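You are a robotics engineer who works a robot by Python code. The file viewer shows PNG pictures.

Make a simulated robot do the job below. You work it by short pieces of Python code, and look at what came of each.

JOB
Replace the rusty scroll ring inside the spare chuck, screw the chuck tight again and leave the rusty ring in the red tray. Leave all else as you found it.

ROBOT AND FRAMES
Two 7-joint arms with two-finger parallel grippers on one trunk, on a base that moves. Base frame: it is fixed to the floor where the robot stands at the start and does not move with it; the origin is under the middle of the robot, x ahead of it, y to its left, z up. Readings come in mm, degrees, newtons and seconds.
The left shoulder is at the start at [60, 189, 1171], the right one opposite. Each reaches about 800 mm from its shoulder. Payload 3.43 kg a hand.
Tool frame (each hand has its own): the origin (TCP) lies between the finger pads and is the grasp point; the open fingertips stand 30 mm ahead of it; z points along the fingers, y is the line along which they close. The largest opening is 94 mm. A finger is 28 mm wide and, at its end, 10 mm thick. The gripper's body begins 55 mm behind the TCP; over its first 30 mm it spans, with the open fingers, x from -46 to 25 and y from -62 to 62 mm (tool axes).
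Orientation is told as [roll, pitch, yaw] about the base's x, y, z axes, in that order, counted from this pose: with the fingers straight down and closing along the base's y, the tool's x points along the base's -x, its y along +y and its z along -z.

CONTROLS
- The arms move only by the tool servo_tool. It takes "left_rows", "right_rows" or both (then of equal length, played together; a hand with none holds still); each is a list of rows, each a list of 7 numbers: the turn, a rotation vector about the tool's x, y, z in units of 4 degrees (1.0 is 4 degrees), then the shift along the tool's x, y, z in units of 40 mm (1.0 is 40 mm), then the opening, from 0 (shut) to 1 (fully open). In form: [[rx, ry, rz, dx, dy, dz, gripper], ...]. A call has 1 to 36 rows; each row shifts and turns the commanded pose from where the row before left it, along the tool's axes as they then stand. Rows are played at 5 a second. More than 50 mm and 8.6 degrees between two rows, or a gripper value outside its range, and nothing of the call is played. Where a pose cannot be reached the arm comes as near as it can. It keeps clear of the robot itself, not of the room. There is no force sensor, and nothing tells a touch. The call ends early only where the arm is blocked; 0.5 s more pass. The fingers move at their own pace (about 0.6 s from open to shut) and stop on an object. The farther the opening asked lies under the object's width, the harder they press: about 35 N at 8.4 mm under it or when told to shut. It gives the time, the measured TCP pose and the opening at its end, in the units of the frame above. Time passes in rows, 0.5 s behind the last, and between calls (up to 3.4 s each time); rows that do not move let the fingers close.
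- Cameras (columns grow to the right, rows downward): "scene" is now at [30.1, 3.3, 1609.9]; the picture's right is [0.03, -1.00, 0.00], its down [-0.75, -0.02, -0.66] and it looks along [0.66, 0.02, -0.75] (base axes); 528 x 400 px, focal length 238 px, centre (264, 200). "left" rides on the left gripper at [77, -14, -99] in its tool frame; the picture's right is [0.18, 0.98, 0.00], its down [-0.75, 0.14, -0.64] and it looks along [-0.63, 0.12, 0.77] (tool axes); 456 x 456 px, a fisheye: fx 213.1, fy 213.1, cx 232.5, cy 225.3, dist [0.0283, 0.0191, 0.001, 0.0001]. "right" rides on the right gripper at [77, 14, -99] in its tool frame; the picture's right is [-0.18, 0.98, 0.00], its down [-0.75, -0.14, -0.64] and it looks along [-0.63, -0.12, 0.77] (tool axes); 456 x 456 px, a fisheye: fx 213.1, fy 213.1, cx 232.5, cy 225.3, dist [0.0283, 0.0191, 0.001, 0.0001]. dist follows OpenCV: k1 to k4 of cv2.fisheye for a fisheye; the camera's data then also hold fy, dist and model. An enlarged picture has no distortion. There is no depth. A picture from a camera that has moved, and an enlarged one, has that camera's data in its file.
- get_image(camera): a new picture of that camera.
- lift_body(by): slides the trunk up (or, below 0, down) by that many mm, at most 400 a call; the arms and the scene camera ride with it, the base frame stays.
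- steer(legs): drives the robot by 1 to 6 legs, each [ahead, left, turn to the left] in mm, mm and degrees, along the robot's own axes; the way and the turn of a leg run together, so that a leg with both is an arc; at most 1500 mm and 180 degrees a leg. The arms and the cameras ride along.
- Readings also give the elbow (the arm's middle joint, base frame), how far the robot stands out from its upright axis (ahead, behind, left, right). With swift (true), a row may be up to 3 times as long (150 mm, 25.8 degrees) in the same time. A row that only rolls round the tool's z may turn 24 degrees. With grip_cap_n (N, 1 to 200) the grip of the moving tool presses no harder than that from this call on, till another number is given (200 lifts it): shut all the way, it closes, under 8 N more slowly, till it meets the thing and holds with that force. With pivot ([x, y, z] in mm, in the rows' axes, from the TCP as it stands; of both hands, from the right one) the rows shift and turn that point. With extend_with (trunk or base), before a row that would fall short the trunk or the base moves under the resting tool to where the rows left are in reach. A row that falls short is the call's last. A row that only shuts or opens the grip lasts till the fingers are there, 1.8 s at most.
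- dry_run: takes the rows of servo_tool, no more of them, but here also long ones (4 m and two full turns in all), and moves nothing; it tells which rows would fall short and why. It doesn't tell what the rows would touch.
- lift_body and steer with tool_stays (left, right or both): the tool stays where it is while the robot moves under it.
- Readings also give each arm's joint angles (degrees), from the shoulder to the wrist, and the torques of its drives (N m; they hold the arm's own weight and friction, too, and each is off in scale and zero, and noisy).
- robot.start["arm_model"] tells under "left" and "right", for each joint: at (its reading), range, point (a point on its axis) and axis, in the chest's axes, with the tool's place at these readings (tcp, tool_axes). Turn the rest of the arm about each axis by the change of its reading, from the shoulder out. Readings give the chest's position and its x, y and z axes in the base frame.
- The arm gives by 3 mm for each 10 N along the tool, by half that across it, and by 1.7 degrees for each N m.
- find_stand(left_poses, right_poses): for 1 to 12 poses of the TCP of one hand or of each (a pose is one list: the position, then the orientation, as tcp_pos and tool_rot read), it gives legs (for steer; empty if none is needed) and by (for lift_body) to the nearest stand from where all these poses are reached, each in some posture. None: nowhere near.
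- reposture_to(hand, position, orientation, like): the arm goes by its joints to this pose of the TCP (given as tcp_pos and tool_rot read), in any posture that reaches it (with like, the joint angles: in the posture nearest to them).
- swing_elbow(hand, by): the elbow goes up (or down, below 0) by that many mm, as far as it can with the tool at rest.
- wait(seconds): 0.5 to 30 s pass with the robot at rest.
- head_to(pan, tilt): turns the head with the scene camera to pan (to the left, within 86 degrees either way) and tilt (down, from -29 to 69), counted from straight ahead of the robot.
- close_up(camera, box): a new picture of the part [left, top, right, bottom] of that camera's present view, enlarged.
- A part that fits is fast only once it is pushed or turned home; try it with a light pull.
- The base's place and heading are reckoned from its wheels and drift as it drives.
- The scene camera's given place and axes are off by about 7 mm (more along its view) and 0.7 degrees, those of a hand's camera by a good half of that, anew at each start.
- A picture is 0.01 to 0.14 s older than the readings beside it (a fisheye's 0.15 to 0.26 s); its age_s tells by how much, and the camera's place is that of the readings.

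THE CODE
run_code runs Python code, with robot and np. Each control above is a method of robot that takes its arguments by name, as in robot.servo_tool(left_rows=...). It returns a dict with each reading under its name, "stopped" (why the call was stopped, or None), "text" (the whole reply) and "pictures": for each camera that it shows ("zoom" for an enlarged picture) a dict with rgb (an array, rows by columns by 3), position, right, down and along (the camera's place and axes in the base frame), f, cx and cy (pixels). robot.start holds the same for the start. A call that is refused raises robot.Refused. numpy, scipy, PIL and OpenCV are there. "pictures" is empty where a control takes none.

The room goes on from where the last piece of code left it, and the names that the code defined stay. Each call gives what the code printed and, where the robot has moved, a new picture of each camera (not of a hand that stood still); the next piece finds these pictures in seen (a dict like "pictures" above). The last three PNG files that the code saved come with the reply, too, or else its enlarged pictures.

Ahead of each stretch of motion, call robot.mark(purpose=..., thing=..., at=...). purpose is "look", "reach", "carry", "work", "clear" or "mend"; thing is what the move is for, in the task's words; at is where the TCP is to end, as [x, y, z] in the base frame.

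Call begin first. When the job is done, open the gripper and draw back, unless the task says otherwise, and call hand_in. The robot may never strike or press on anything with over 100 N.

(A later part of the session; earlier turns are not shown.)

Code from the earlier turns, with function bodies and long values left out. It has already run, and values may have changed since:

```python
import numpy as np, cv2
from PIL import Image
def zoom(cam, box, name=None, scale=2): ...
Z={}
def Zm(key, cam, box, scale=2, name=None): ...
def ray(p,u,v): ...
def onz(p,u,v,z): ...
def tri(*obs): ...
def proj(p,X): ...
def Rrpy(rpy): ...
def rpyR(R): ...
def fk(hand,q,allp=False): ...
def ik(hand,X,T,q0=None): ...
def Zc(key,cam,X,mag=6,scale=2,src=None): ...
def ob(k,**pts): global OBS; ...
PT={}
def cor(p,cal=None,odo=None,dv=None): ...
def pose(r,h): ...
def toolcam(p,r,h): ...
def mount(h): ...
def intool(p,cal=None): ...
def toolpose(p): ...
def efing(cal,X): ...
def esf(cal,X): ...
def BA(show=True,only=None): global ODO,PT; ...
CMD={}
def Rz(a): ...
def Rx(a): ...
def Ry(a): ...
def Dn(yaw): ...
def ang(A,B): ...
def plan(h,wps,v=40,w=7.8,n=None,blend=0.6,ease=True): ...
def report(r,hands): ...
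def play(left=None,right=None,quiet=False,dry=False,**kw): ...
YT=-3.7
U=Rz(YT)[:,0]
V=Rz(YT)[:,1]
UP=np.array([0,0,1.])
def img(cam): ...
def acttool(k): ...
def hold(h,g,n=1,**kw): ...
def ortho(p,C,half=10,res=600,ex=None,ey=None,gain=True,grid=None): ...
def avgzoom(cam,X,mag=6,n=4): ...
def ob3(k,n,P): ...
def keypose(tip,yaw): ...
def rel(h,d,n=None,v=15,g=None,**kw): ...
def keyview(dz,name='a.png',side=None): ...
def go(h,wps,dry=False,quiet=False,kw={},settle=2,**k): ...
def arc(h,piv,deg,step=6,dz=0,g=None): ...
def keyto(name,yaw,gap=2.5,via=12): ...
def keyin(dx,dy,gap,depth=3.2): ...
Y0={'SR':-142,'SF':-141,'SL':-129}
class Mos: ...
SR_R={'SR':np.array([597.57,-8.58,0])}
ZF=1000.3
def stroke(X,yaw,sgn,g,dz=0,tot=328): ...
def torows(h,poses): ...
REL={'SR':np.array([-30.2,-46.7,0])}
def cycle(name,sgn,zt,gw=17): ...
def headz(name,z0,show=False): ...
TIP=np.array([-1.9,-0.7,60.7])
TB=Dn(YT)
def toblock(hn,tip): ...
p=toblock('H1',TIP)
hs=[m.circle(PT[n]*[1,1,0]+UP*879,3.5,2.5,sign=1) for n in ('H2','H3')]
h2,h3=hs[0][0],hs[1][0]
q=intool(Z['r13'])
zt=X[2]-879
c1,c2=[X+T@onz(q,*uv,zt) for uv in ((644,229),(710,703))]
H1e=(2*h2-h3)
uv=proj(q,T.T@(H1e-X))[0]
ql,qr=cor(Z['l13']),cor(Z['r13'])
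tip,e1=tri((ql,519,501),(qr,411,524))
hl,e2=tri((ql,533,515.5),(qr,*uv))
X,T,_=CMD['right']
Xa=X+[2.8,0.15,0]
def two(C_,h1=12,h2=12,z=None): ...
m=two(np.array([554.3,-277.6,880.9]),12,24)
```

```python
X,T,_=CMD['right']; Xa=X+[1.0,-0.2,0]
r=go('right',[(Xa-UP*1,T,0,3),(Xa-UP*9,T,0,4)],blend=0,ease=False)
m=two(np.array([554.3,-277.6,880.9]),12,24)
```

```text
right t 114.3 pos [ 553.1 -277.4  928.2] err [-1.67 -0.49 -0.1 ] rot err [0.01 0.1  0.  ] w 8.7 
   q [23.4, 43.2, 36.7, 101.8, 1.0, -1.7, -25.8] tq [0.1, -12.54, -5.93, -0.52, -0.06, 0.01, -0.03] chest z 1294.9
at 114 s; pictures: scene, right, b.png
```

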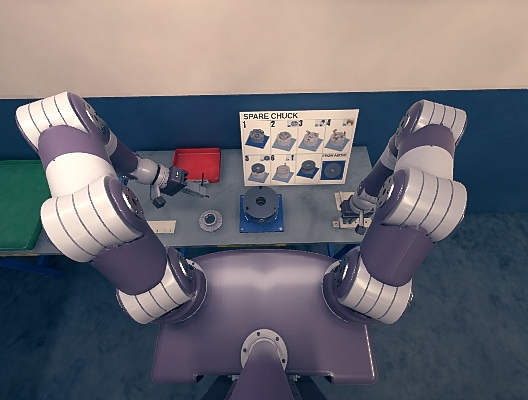

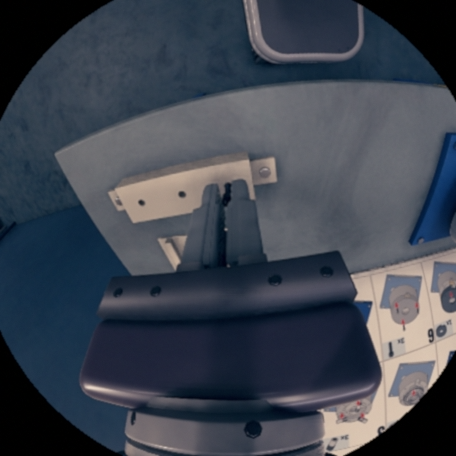

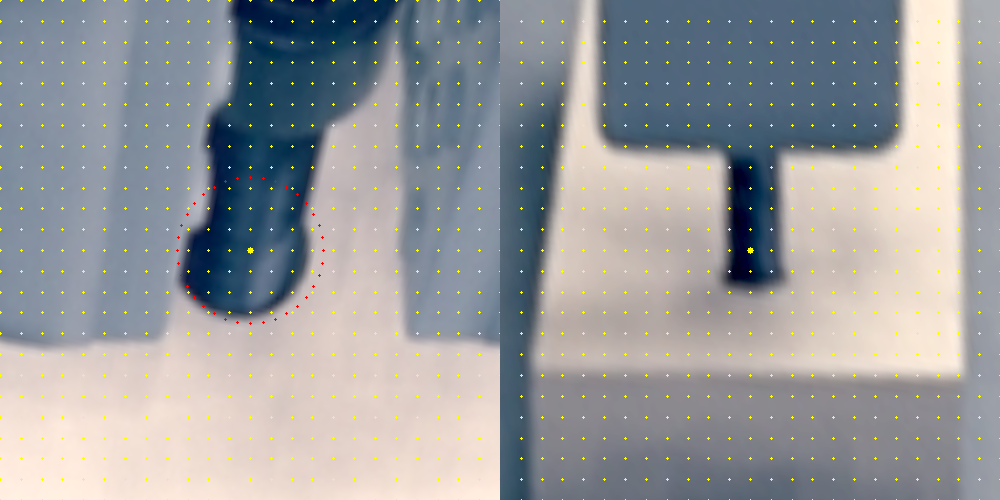

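```python
X,T,_=CMD['right']; PUT={'H1':X-UP*6}
r=go('right',[(X-UP*6,T,0,3)],blend=0,ease=False,settle=0)
robot.mark(purpose='reach',thing='far screw (fingers)',at=[683.6,35.8,ZF])
hold('right',20,quiet=True)
SR_R['SF']=np.array([683.6,35.8,0]); SR_R['SL']=np.array([602.8,89.5,0])
REL['SF']=U*55.9; REL['SL']=Rz(120)@U*55.9
def toscrew(name,z):
    X,T,_=CMD['right']; Xs=SR_R[name]+UP*z; y=Y0[name]
    p=plan('right',[(X+UP*30,None,20,20),(np.array([590,-170,1035.]),Dn(YT-35),20),(Xs+[0,-10,22],Dn(y+14),20),(Xs,Dn(y),20,10)],w=15,v=40); return p+[p[-1]]*2
p=toscrew('SF',ZF+9)
def aim(name,z0,show=True):
    m=Mos('right'); O=np.array([628.,39.0,968.8]); c,Rr,_,nr=m.circle(O,64.9,2.5); cam=m.cam0(); k=64.9/Rr; c=cam+(c-cam)*k
    C_=c+REL[name]; C_[2]=c[2]+z0; v=C_-cam; a=np.degrees(np.arctan2(v[1],v[0]))
    h,R_,sd,n=m.circle(C_,4.75,1.6,angs=a+np.arange(-85,86,5),sign=1)
    print('centre',c,'Rrim %.2f (%d)'%(Rr,nr),'head',h,'R %.2f n %d'%(R_,n),'by centre',C_,'head-TCP',h-m.X)
    if show: Image.fromarray(m.ortho(C_,12,600,grid=1,circles=(4.8,))).save('b.png')
    return h,c
if play(right=p,dry=True):
    r=play(right=p,swift=True); h,c=aim('SF',6.5)
    Zc('l14','left',PT['H1']+UP*5,6)
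```

```text
right t 115.0 pos [ 554.7 -276.9  922.1] err [-0.07  0.01 -0.2 ] rot err [0.01 0.1  0.  ] w 8.7 
   q [23.3, 44.3, 36.8, 100.8, 0.8, -1.9, -25.5] tq [0.02, -11.49, -5.89, -0.44, -0.11, -0.05, 0.02] chest z 1295.0
dry 17 every row is in reach
right t 119.8 pos [ 680.6   35.8 1008.9] err [-3.   0.  -0.4] rot err [-0.13  0.16 -0.1 ] w 19.6 
   q [-28.7, 40.7, 28.7, 81.6, -0.2, 29.0, 164.8] tq [0.35, -14.68, -8.42, -3.07, 0.05, -0.08, -0.06] chest z 1289.6
centre [629.01  36.38 969.5 ] Rrim 65.22 (38) head [685.16  33.32 976.  ] R 4.80 n 35 by centre [684.8   32.77 976.  ] head-TCP [  1.56  -2.48 -33.3 ]
at 120 s; pictures: scene, right, b.png, l14.png
```

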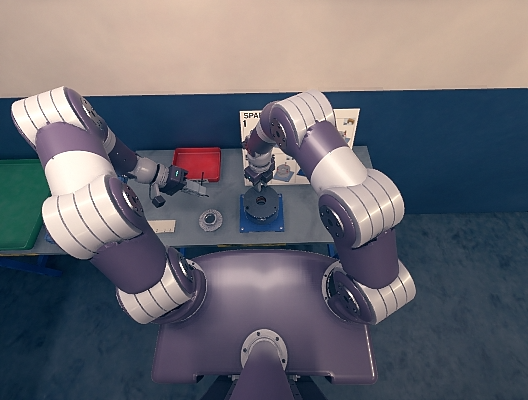

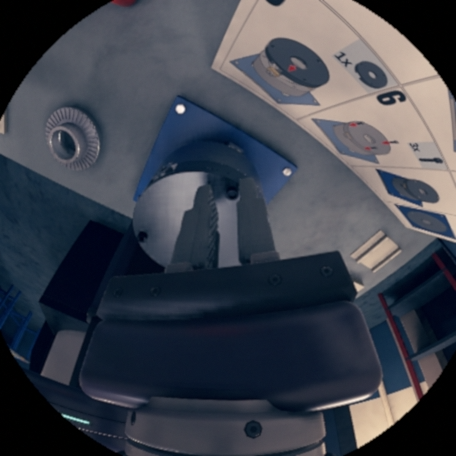

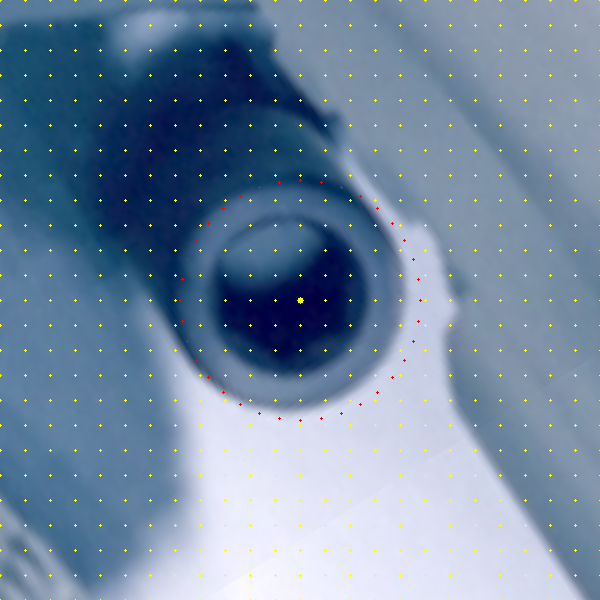

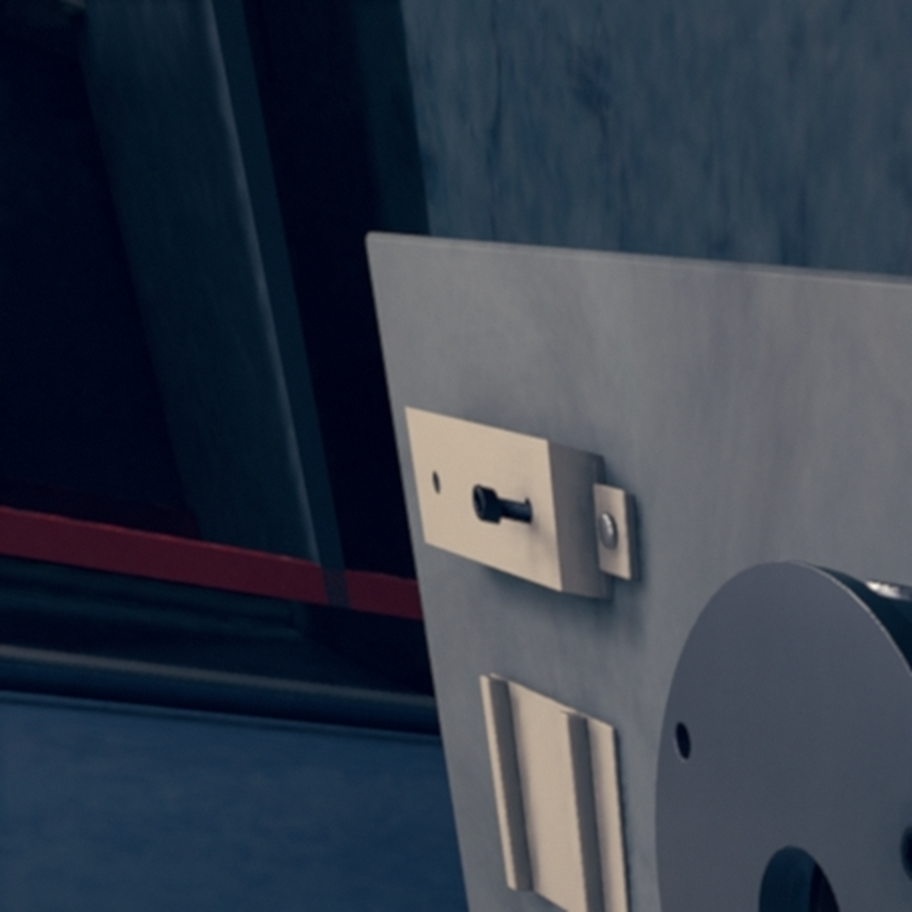

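```python
SR_R['SF']=np.array([684.7,34.0,0])
def first(name):
    X0=SR_R[name]+UP*(ZF+0.3)
    p=plan('right',[(X0+UP*5,None,18,4),(X0,None,17,3)],blend=0,ease=False)
    p2,X1,y1=stroke(X0,Y0[name],1,0,0.9)
    r=play(right=p+[(X0,Dn(Y0[name]),0)]); 
    r=play(right=p2); return play(right=[(X1,Dn(y1),17)]*2,quiet=True)
robot.mark(purpose='work',thing='far screw: spin it out',at=(SR_R['SF']+UP*ZF).tolist())
first('SF'); ims=[]
def vs(name,z0):
    h,c=aim(name,z0); ims.append(np.array(Image.open('b.png'))[100:500,100:500] if False else np.array(Image.open('b.png').resize((450,450))))
vs('SF',7.4)
for i in (1,2):
    r=cycle('SF',1,ZF+0.3+0.9*i); print(r['time_s'],r['right_joint angles']); vs('SF',7.4+0.91*i)
Image.fromarray(np.hstack(ims)).save('b.png')
```

```text
right t 121.2 pos [ 682.9   34.2 1000.1] err [-1.8  0.2 -0.5] rot err [-0.19  0.23 -0.1 ] w 8.6 
   q [-28.3, 42.2, 28.8, 80.6, -0.1, 28.6, 164.3] tq [1.76, -13.27, -8.4, -3.31, -0.31, -0.22, -0.05] chest z 1291.2
right t 124.6 pos [ 683.2   33.7 1001.3] err [-1.5 -0.3 -0.2] rot err [ 0.09  0.11 -0.1 ] w 8.5 
   q [-28.3, 41.7, 29.4, 80.4, 0.3, 28.5, -164.0] tq [1.78, -13.99, -8.03, -3.22, -0.4, -0.38, 0.01] chest z 1291.2
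centre [627.07  39.15 969.36] Rrim 65.17 (46) head [683.3   35.57 976.76] R 4.80 n 35 by centre [682.85  35.54 976.76] head-TCP [ -1.4    1.57 -24.74]
132.9 [-28.3, 41.2, 30.5, 79.7, -0.1, 28.7, -163.4]
centre [628.18  39.21 969.99] Rrim 65.47 (43) head [684.29  35.7  978.3 ] R 4.79 n 35 by centre [683.96  35.6  978.3 ] head-TCP [ -0.41   1.7  -24.1 ]
140.5 [-28.3, 40.4, 31.6, 79.3, -0.3, 28.6, -163.5]
centre [628.93  39.23 970.49] Rrim 65.71 (41) head [685.32  35.66 979.71] R 4.77 n 35 by centre [684.71  35.62 979.71] head-TCP [  0.62   1.66 -23.59]
at 141 s; pictures: scene, right, b.png
```

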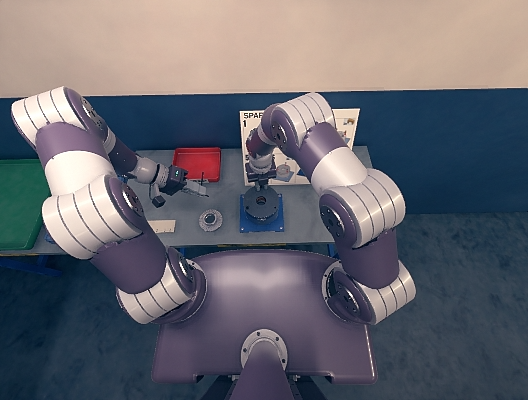

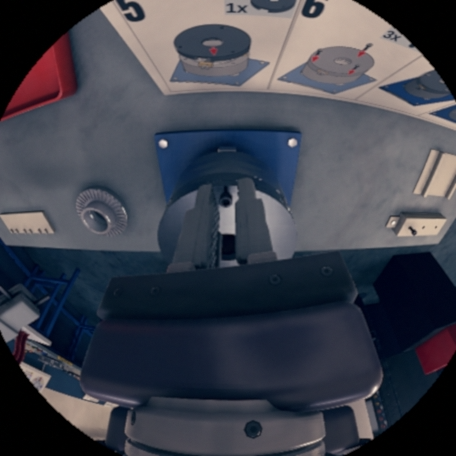

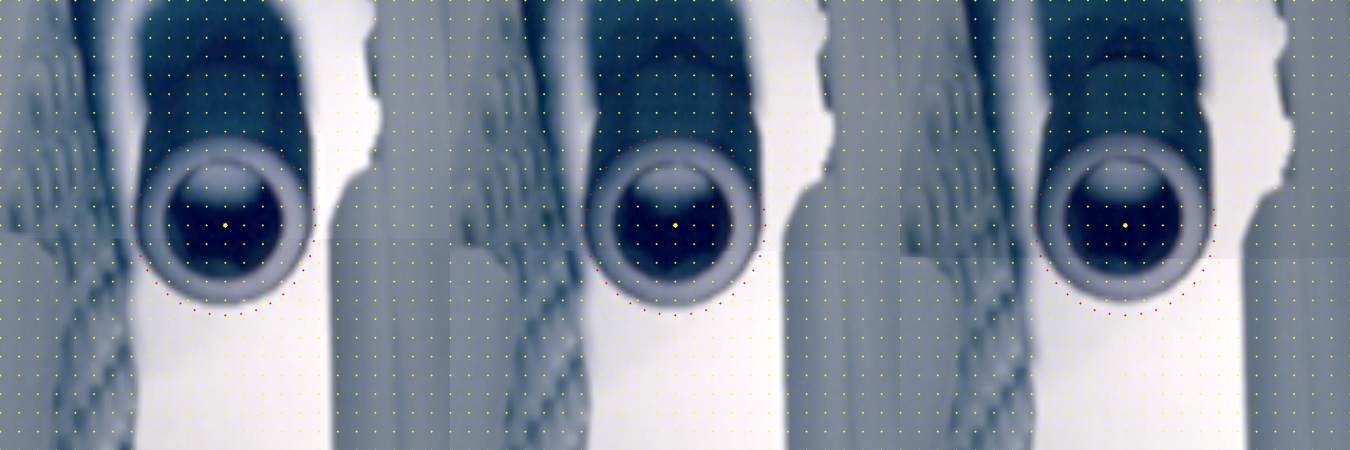

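```python
SR_R['SF']=np.array([684.2,35.5,0])
def last(name,zt):
    X,T,_=CMD['right']; ya=Y0[name]
    p,_,_=stroke(X,ya+328,-1,17); Xg=SR_R[name]+UP*zt; p[-1]=(Xg,p[-1][1],17)
    p2,X1,y1=stroke(Xg,ya,1,0,1.2)
    r=play(right=p+[(Xg,Dn(ya),0)]+p2,quiet=True); report(r,['right'])
    T=Dn(y1); r=play(right=[(X1+UP*z,T,0) for z in (1.5,3,3,3)])
    m=Mos('right'); print(m.circle(np.array([628.3,39.0,968.8]),64.9,2.5))
    Image.fromarray(m.ortho(CMD['right'][0]-UP*24,12,600,grid=1,circles=(4.8,))).save('b.png')
last('SF',1002.8)
```

```text
right t 147.8 pos [ 682.9   34.2 1002.4] err [-1.3 -1.3 -1.6] rot err [-0.42  0.15 -0.3 ] w 8.6 
   q [-28.6, 40.2, 32.0, 78.5, -0.5, 29.4, -162.9] tq [0.14, -14.51, -8.47, -2.98, 0.07, -0.11, 0.01] chest z 1291.1
right t 148.7 pos [ 682.6   34.6 1005.1] err [-1.6 -0.9 -1.9] rot err [-0.42  0.15 -0.4 ] w 8.6 
   q [-28.6, 39.7, 31.9, 78.8, -0.4, 29.6, -162.7] tq [0.05, -14.01, -8.65, -3.4, 0.01, -0.01, -0.04] chest z 1291.1
(array([627.44,  39.05, 968.8 ]), np.float64(65.14832581792675), np.float64(0.08652351739000776), 40)
at 149 s; pictures: scene, right, b.png
```

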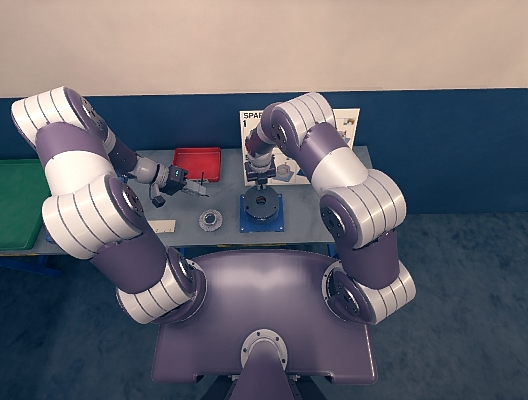

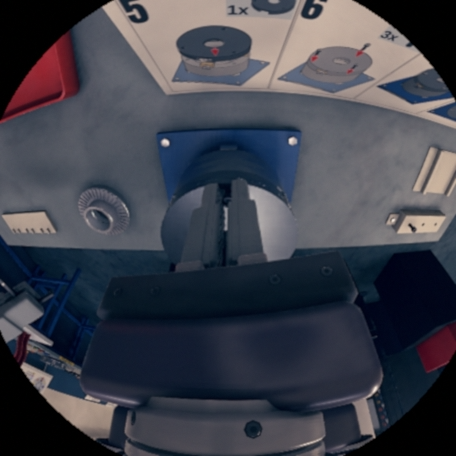

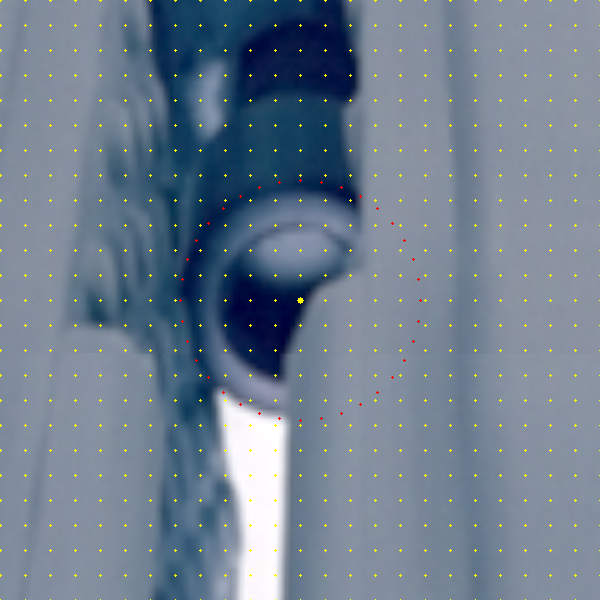

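```python
HB={'H1':np.array([554.77,-276.9,0])+Dn(YT)@np.array([-0.8,-0.7,0])}
HB['H2']=HB['H1']+[-2.5,-39.95,0]; HB['H3']=HB['H2']+[-2.5,-39.95,0]
def toblock(hn,tip):
    X,T,_=CMD['right']; Xb=HB[hn]+UP*(879+5.5)-TB@tip; y0=(rpyR(T)[2]+60)%360-60
    p=plan('right',[(X+UP*34,T,0,9),(X+UP*48+[-3,-10,0],Dn(y0-8),0,20),(np.array([590,-130,1046.]),Dn(y0+(YT-y0)*0.5),0),(Xb+[0,8,45],Dn(YT+12),0),(Xb+UP*12,TB,0,25),(Xb,TB,0,8)],w=15,v=40,blend=0.4); return p+[p[-1]]*2
p=toblock('H2',np.array([-0.5,-0.6,58.3]))
print(np.array([a[0] for a in p[:9]]))
robot.mark(purpose='carry',thing='far screw, to the screw block',at=(p[-1][0]-UP*20).tolist())
if play(right=p,dry=True):
    r=play(right=p,swift=True)
    m=two(HB['H2']+UP*880,12,24)
    print([m.circle(HB[n]+UP*880,3.4,2.5,sign=1) for n in ('H3',)])
    Zc('r15','right',HB['H2']+UP*884,3)
```

```text
[[ 684.2    35.5  1009.91]
 [ 684.2    35.5  1017.9 ]
 [ 684.2    35.5  1026.62]
 [ 684.17   35.39 1035.4 ]
 [ 682.68   30.85 1046.45]
 [ 674.05   13.46 1053.83]
 [ 659.22  -11.97 1052.83]
 [ 644.05  -37.84 1051.33]
 [ 628.88  -63.7  1049.84]]
dry 23 every row is in reach
right t 154.0 pos [ 550.2 -318.7  942.9] err [-2.36 -1.73  0.1 ] rot err [0.02 0.3  0.1 ] w 8.6 
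   q [29.9, 34.9, 47.3, 91.5, -0.9, 6.5, -30.4] tq [0.03, -12.14, -6.81, -1.18, 0.09, 0.04, -0.06] chest z 1295.4
[(array([ 550.01, -356.34,  880.  ]), np.float64(3.3939055370704456), np.float64(0.016996958872145904), 90)]
at 154 s; pictures: scene, right, b.png, r15.png
```

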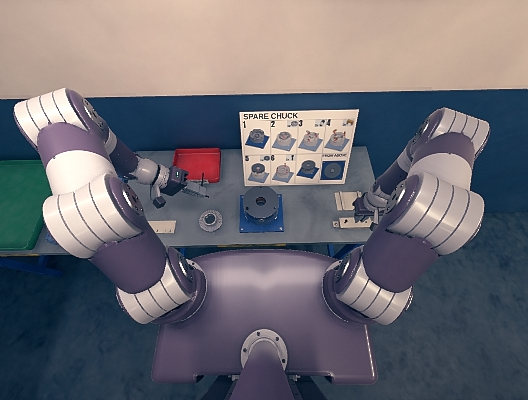

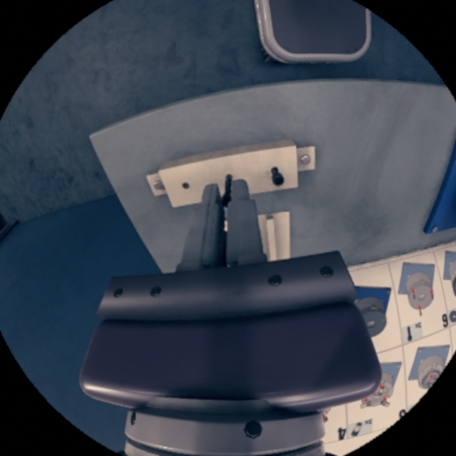

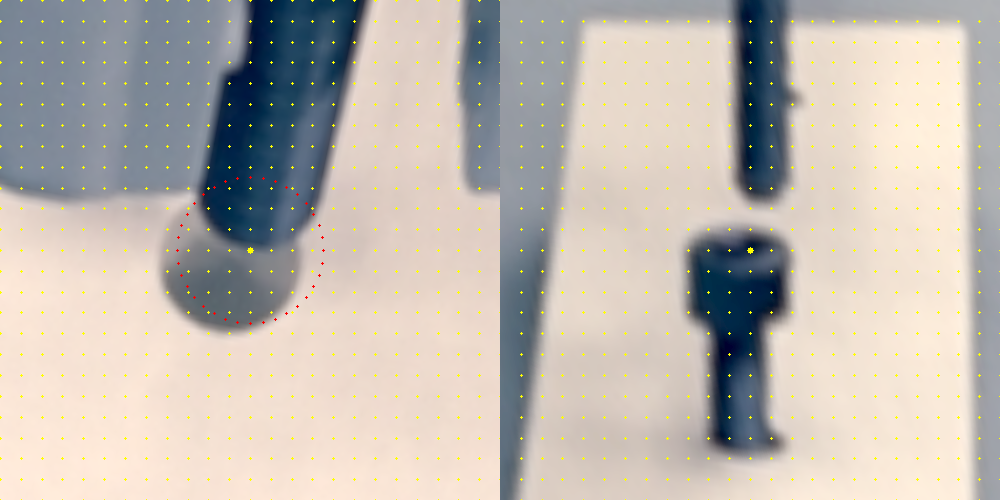

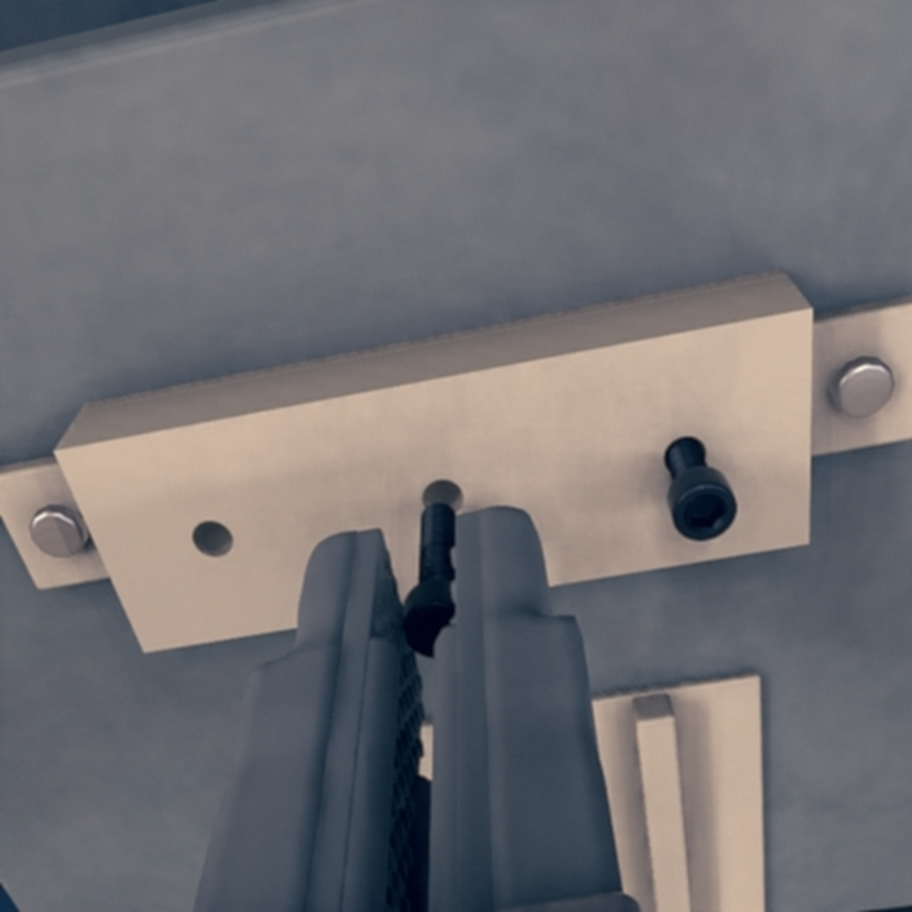

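```python
X,T,_=CMD['right']; Xa=X+[0.6,1.0,0]
r=go('right',[(Xa-UP*4,T,0,3),(Xa-UP*10,T,0,3)],blend=0,ease=False,settle=1)
m=two(HB['H2']+UP*880,12,24)
```

```text
right t 155.1 pos [ 551.5 -318.2  932.2] err [-1.66 -2.23 -0.6 ] rot err [0.02 0.3  0.1 ] w 8.6 
   q [29.7, 36.8, 47.5, 90.0, -1.2, 5.9, -29.9] tq [-0.17, -12.29, -6.61, -1.3, -0.02, -0.08, -0.02] chest z 1295.3
at 155 s; pictures: scene, right, b.png
```

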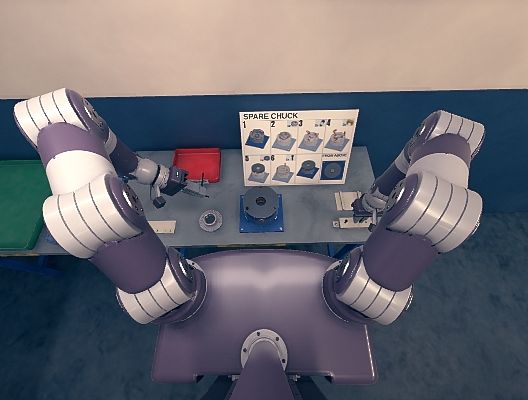

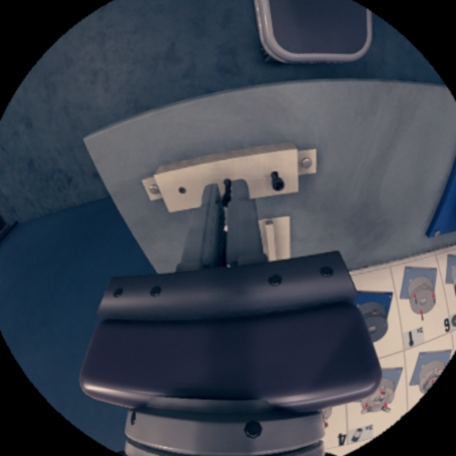

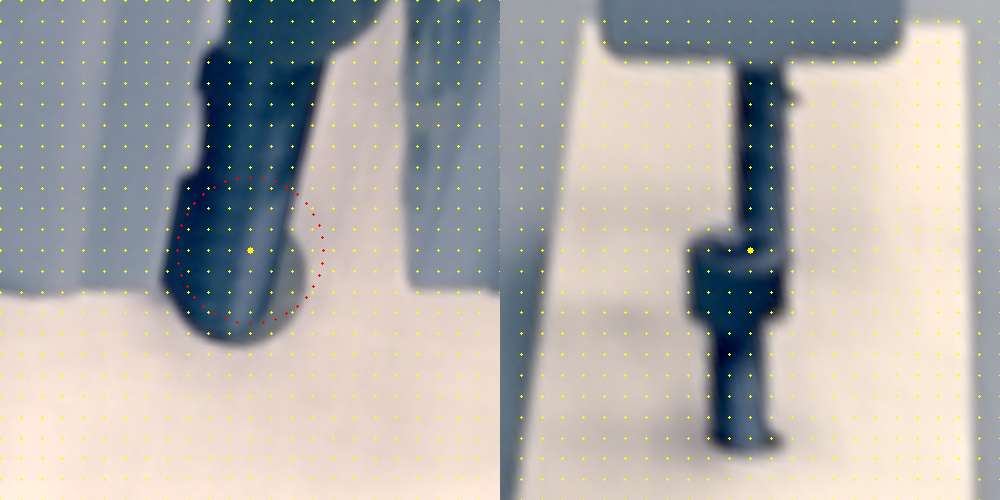

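```python
X,T,_=CMD['right']; Xd=np.array([X[0],X[1]-0.4,922.0]); PUT['H2']=Xd
r=go('right',[(Xd,T,0,4)],blend=0,ease=False,settle=0)
robot.mark(purpose='reach',thing='front left screw (fingers)',at=[602.8,89.3,ZF])
hold('right',20,quiet=True)
p=toscrew('SL',ZF+9); p+=[p[-1]]
if play(right=p,dry=True):
    r=play(right=p,swift=True); h,c=aim('SL',6.5)
```

```text
right t 156.0 pos [ 551.5 -316.7  921.6] err [-1.66 -0.33 -0.4 ] rot err [-0.11 -0.19 -0.  ] w 8.6 
   q [29.8, 38.8, 47.9, 88.7, 0.4, 4.5, -31.6] tq [-0.54, -12.19, -6.59, -1.47, 0.07, -0.17, -0.08] chest z 1295.3
dry 19 every row is in reach
right t 161.1 pos [ 602.5   89.3 1008.8] err [-0.3 -0.2 -0.5] rot err [-0.16  0.13 -0.  ] w 20.2 
   q [-40.7, 32.4, 38.1, 86.7, 0.0, 22.8, 164.5] tq [0.48, -13.38, -7.77, -2.69, 0.02, -0.07, -0.09] chest z 1295.0
centre [627.2   37.75 969.36] Rrim 65.16 (53) head [602.32  87.91 975.86] R 4.86 n 34 by centre [602.44  87.87 975.86] head-TCP [ -0.48  -1.59 -33.44]
at 161 s; pictures: scene, right, b.png
```

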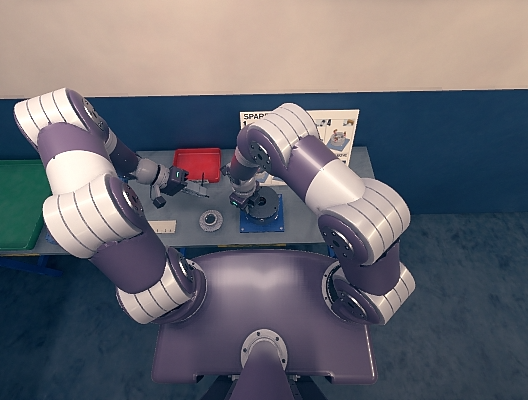

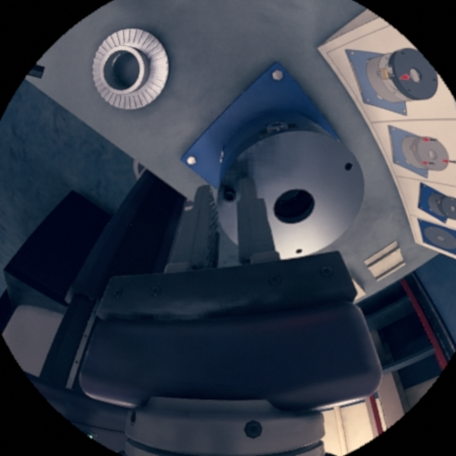

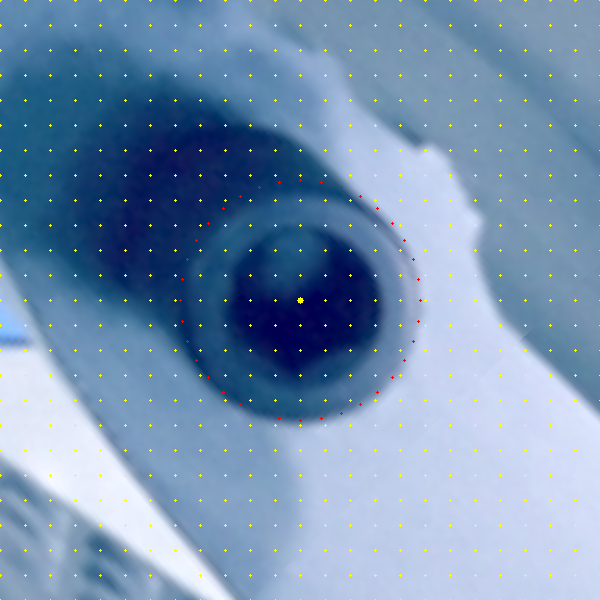

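```python
SR_R['SL']=np.array([602.3,89.0,0])
robot.mark(purpose='work',thing='front left screw: spin it out',at=(SR_R['SL']+UP*ZF).tolist())
first('SL'); ims=[]
vs('SL',7.4)
for i in (1,2):
    r=cycle('SL',1,ZF+0.3+0.9*i); print(r['time_s'],r['right_joint angles']); vs('SL',7.4+0.91*i)
Image.fromarray(np.hstack(ims)).save('a.png')
last('SL',1002.8)
```

```text
right t 162.4 pos [602.9  87.5 999.7] err [ 0.6 -1.5 -0.9] rot err [-0.27 -0.17  0.  ] w 8.3 
   q [-40.8, 33.5, 38.5, 86.2, -0.9, 21.8, 165.6] tq [0.13, -11.37, -6.73, -2.24, 0.06, -0.25, -0.05] chest z 1296.2
right t 165.8 pos [ 602.1   87.6 1001. ] err [-0.2 -1.4 -0.5] rot err [ 0.06 -0.19 -0.2 ] w 8.3 
   q [-40.8, 33.5, 37.7, 87.2, -0.3, 21.2, -162.9] tq [-1.06, -11.66, -6.38, -1.38, 0.13, 0.26, -0.04] chest z 1295.8
centre [628.1   38.99 969.06] Rrim 65.02 (67) head [603.5   88.99 976.46] R 4.79 n 35 by centre [603.33  89.11 976.46] head-TCP [  1.2   -0.01 -25.04]
173.8 [-41.1, 33.8, 37.4, 87.5, -1.0, 21.2, -162.1]
centre [628.28  39.01 969.26] Rrim 65.12 (59) head [603.46  88.8  977.57] R 4.76 n 35 by centre [603.51  89.13 977.57] head-TCP [  1.16  -0.2  -24.83]
181.3 [-41.0, 33.7, 37.1, 87.9, -0.6, 21.2, -162.5]
centre [628.58  38.21 968.62] Rrim 64.81 (68) head [603.78  88.1  977.84] R 4.66 n 34 by centre [603.81  88.32 977.84] head-TCP [  1.48  -0.9  -25.46]
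right t 188.4 pos [ 602.4   88.  1001.9] err [ 0.1 -1.  -2.1] rot err [-0.16 -0.16  0.2 ] w 8.3 
   q [-40.9, 33.7, 37.1, 87.7, -0.7, 21.4, -162.7] tq [-0.98, -12.25, -7.57, -2.06, 0.14, 0.39, -0.01] chest z 1295.7
right t 189.2 pos [ 601.1   88.2 1004.8] err [-1.2 -0.8 -2.2] rot err [-0.19 -0.07 -0.  ] w 8.3 
   q [-40.9, 33.3, 37.0, 88.0, -0.6, 21.7, -162.6] tq [-0.06, -12.99, -7.7, -2.05, 0.15, 0.27, -0.05] chest z 1295.7
(array([627.39,  38.72, 968.8 ]), np.float64(65.21282217513702), np.float64(0.06680943851694193), 60)
at 189 s; pictures: scene, right, a.png, b.png
```

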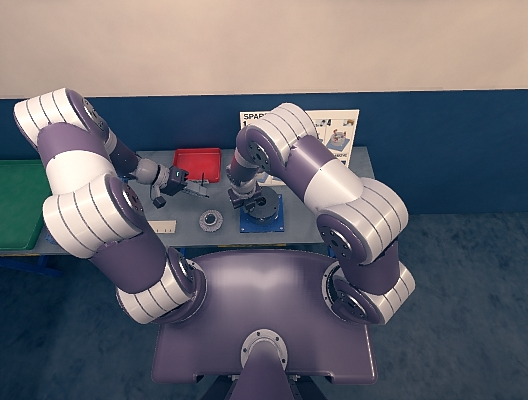

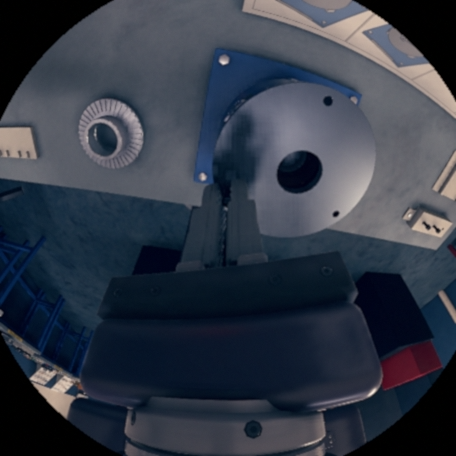

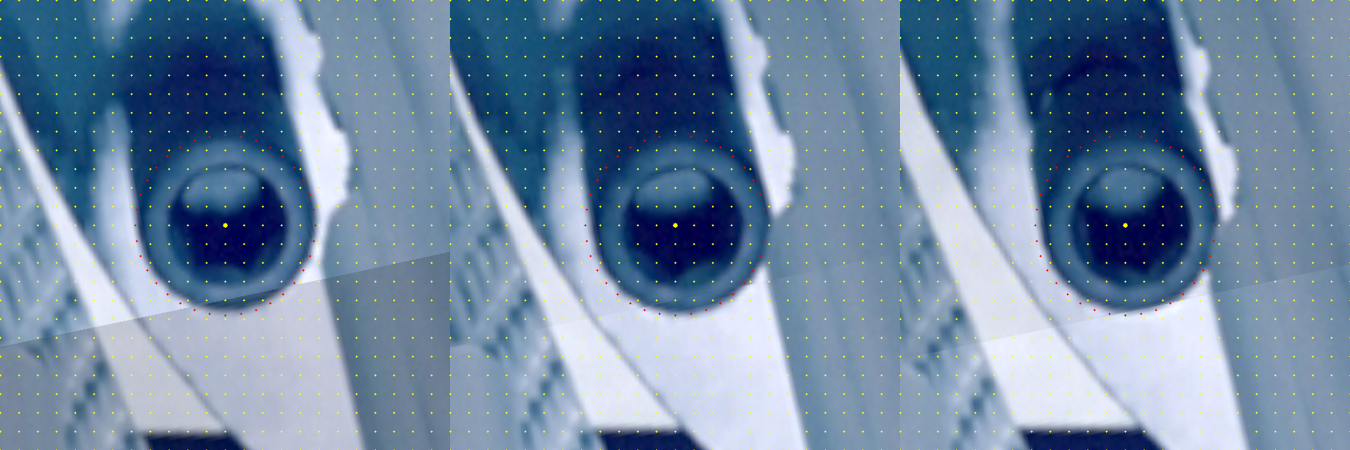

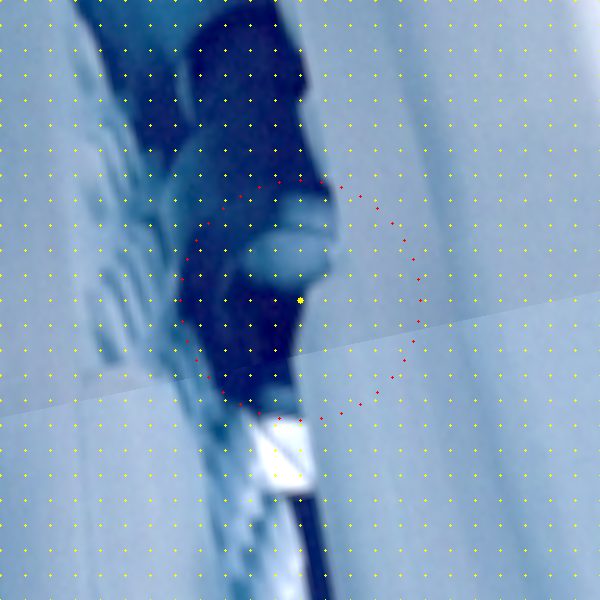

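```python
p=toblock('H3',np.array([-0.5,-0.6,58.3]))
robot.mark(purpose='carry',thing='front left screw, to the screw block',at=(p[-1][0]-UP*20).tolist())
if play(right=p,dry=True):
    r=play(right=p,swift=True)
    m=two(HB['H3']+UP*880,12,24)
```

```text
dry 24 every row is in reach
right t 194.7 pos [ 547.4 -357.   941.6] err [-2.66 -0.08 -1.2 ] rot err [-0.2   0.01 -0.2 ] w 8.3 
   q [35.6, 37.8, 44.1, 88.4, -0.9, 9.6, -35.9] tq [0.05, -12.78, -6.75, -1.46, 0.1, 0.01, -0.08] chest z 1295.8
at 195 s; pictures: scene, right, b.png
```

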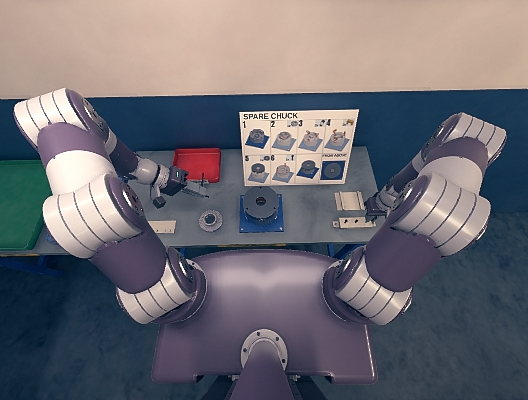

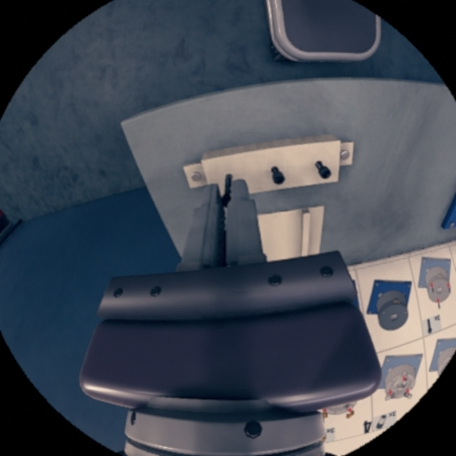

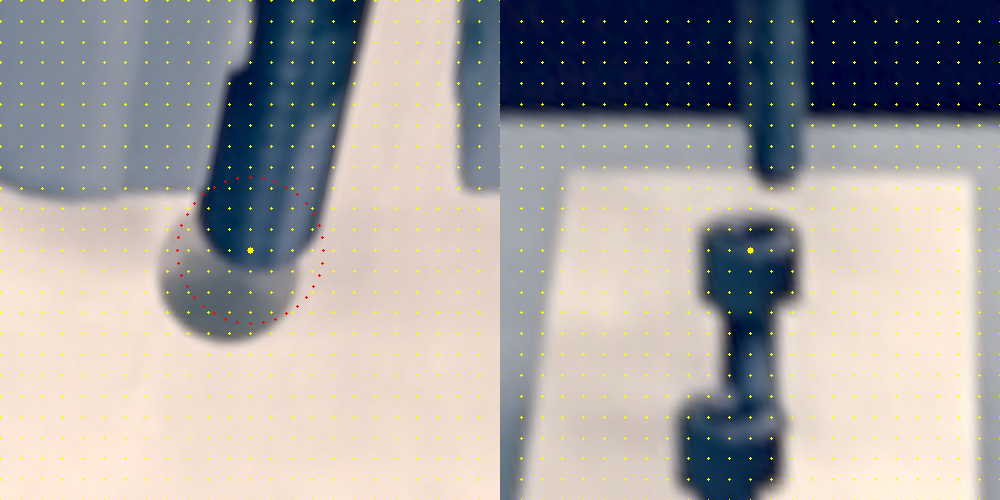

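```python
X,T,_=CMD['right']; Xa=X+[1.2,0.5,0]
r=go('right',[(Xa-UP*4,T,0,3),(Xa-UP*10,T,0,3)],blend=0,ease=False,settle=1)
m=two(HB['H3']+UP*880,12,24)
Zc('l16','left',[628,38,950],3.5); Zc('s16','scene',[620,-100,900],3)
```

```text
right t 196.0 pos [ 548.  -357.4  932.1] err [-3.26 -0.98 -0.7 ] rot err [-0.2   0.01 -0.2 ] w 8.3 
   q [35.5, 39.8, 44.3, 86.9, -0.9, 8.9, -35.9] tq [0.31, -12.91, -6.84, -1.38, 0.0, 0.0, -0.03] chest z 1295.8
at 196 s; pictures: scene, right, b.png, l16.png, s16.png
```

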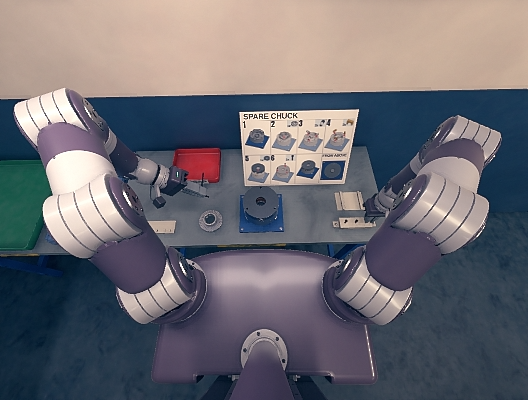

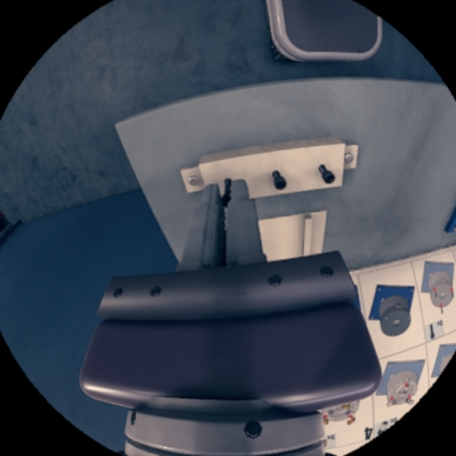

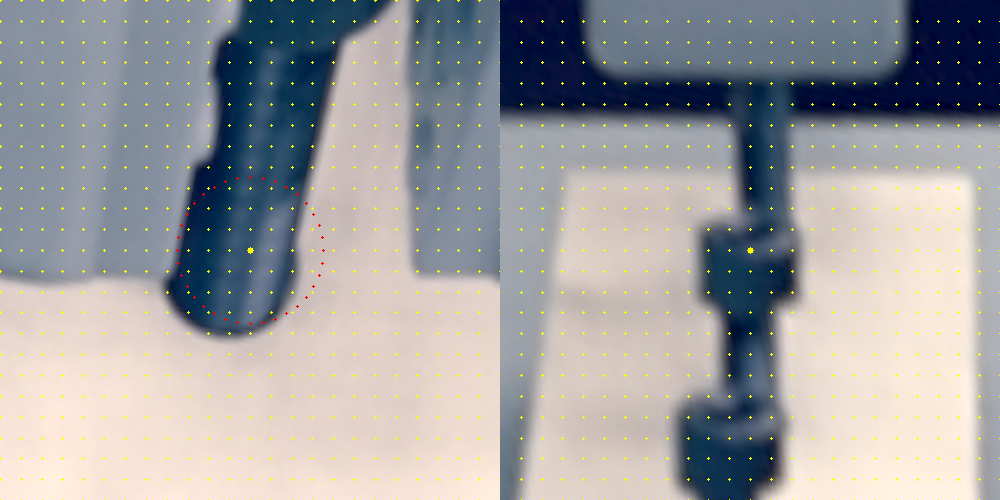

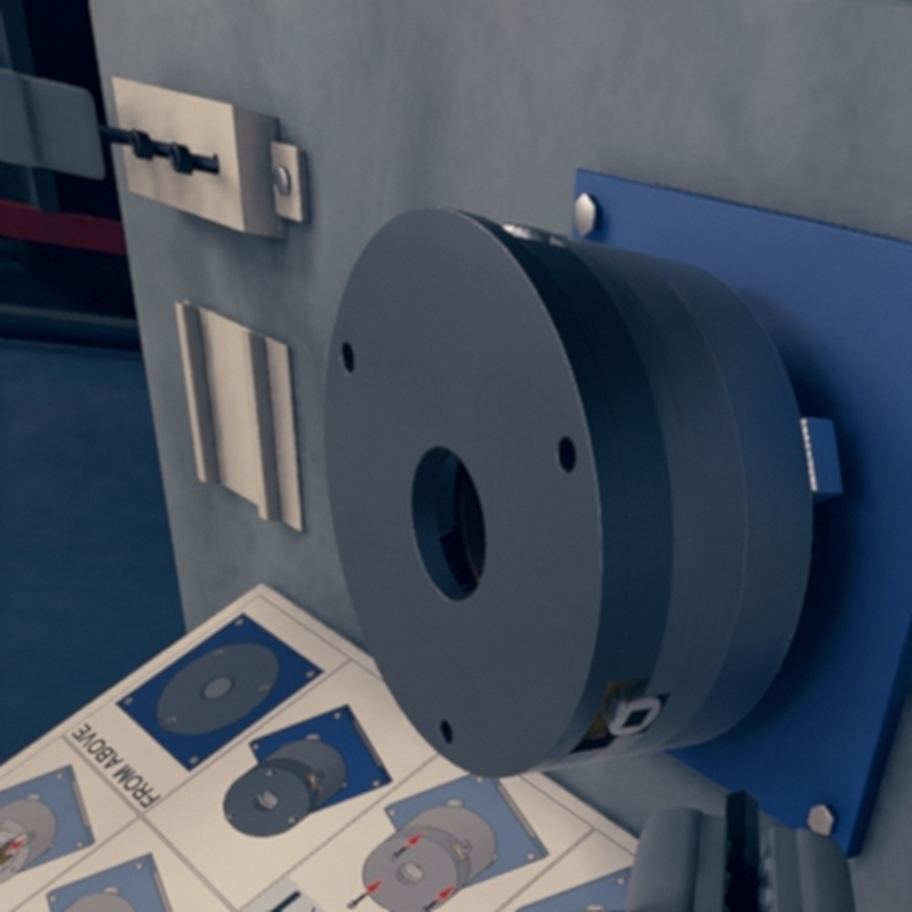

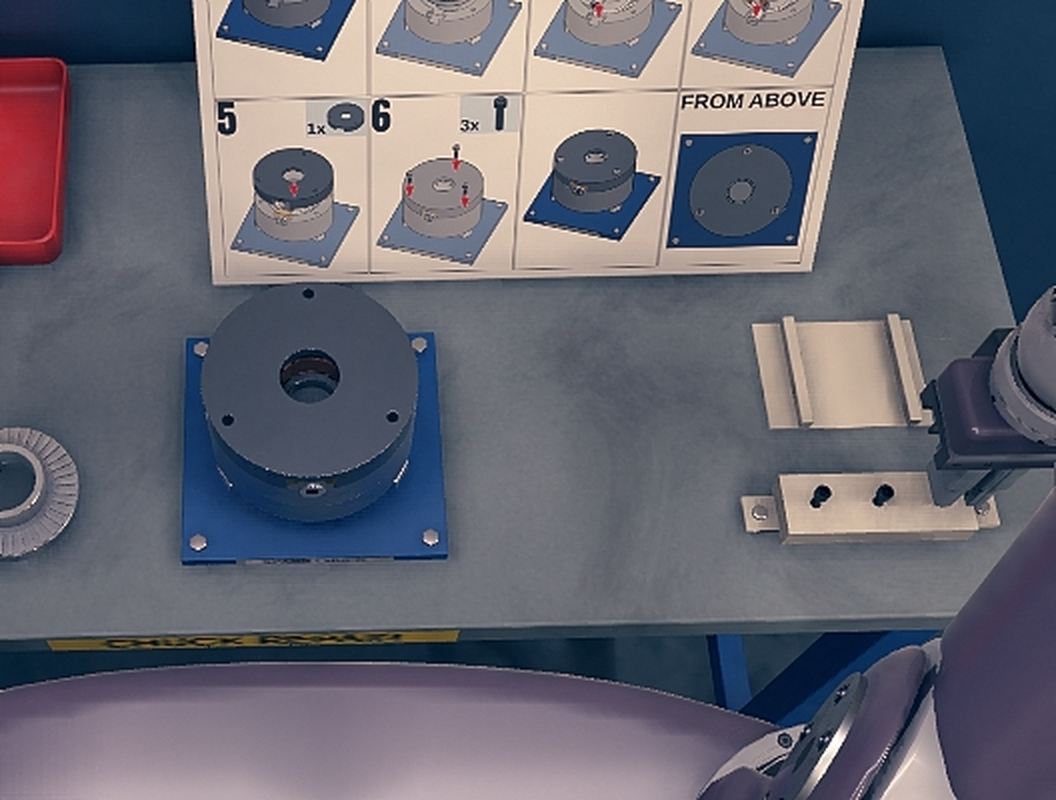

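```python
ml=Mos('left',5)
O=np.array([628.6,37.3,968.8]); c,Rr,sd,n=ml.circle(O,64.9,3); print(c,Rr,sd,n, ml.circle(O,18,3))
cam=ml.cam0(); k=64.9/Rr; c=cam+(c-cam)*k; print('cover top centre',c)
th=np.radians(np.linspace(170,40,1100)); zz=np.linspace(5,-95,700)
P=c+np.stack([65*np.cos(th)[None,:]+0*zz[:,None],65*np.sin(th)[None,:]+0*zz[:,None],zz[:,None]+0*th[None,:]],-1)
im=ml.sample(P); lo,hi=np.percentile(im,[0.5,99]); im=np.ascontiguousarray((np.clip((im-lo)/(hi-lo),0,1)**0.7*255).astype(np.uint8))
for z in range(0,-96,-5): y=int((5-z)*7); cv2.line(im,(0,y),(25,y),(255,255,0)); cv2.putText(im,str(z),(28,y+4),0,0.4,(255,255,0)); cv2.line(im,(540,y),(550,y),(255,255,0))
Image.fromarray(im).save('a.png')
th=np.radians(np.linspace(-170,-20,500)); zz=np.linspace(3,-25,400)
P=c+np.stack([18*np.cos(th)[None,:]+0*zz[:,None],18*np.sin(th)[None,:]+0*zz[:,None],zz[:,None]+0*th[None,:]],-1)
im=ml.sample(P); lo,hi=np.percentile(im,[0.5,99]); im=np.ascontiguousarray((np.clip((im-lo)/(hi-lo),0,1)**0.7*255).astype(np.uint8))
for z in range(0,-25,-2): y=int((3-z)*400/28); cv2.line(im,(240,y),(250,y),(255,255,0)); cv2.putText(im,str(z),(8,y+4),0,0.4,(255,255,0))
Image.fromarray(im).save('b.png')
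Zc('l17','left',[616,232,875],4)
```

```text
[628.69  35.87 968.8 ] 65.7300524298408 0.08858272112633943 55 (array([628.81,  35.6 , 968.8 ]), np.float64(18.059615298961784), np.float64(0.07687804956480913), 77)
cover top centre [628.01  39.31 970.94]
at 196 s; pictures: a.png, b.png, l17.png
```

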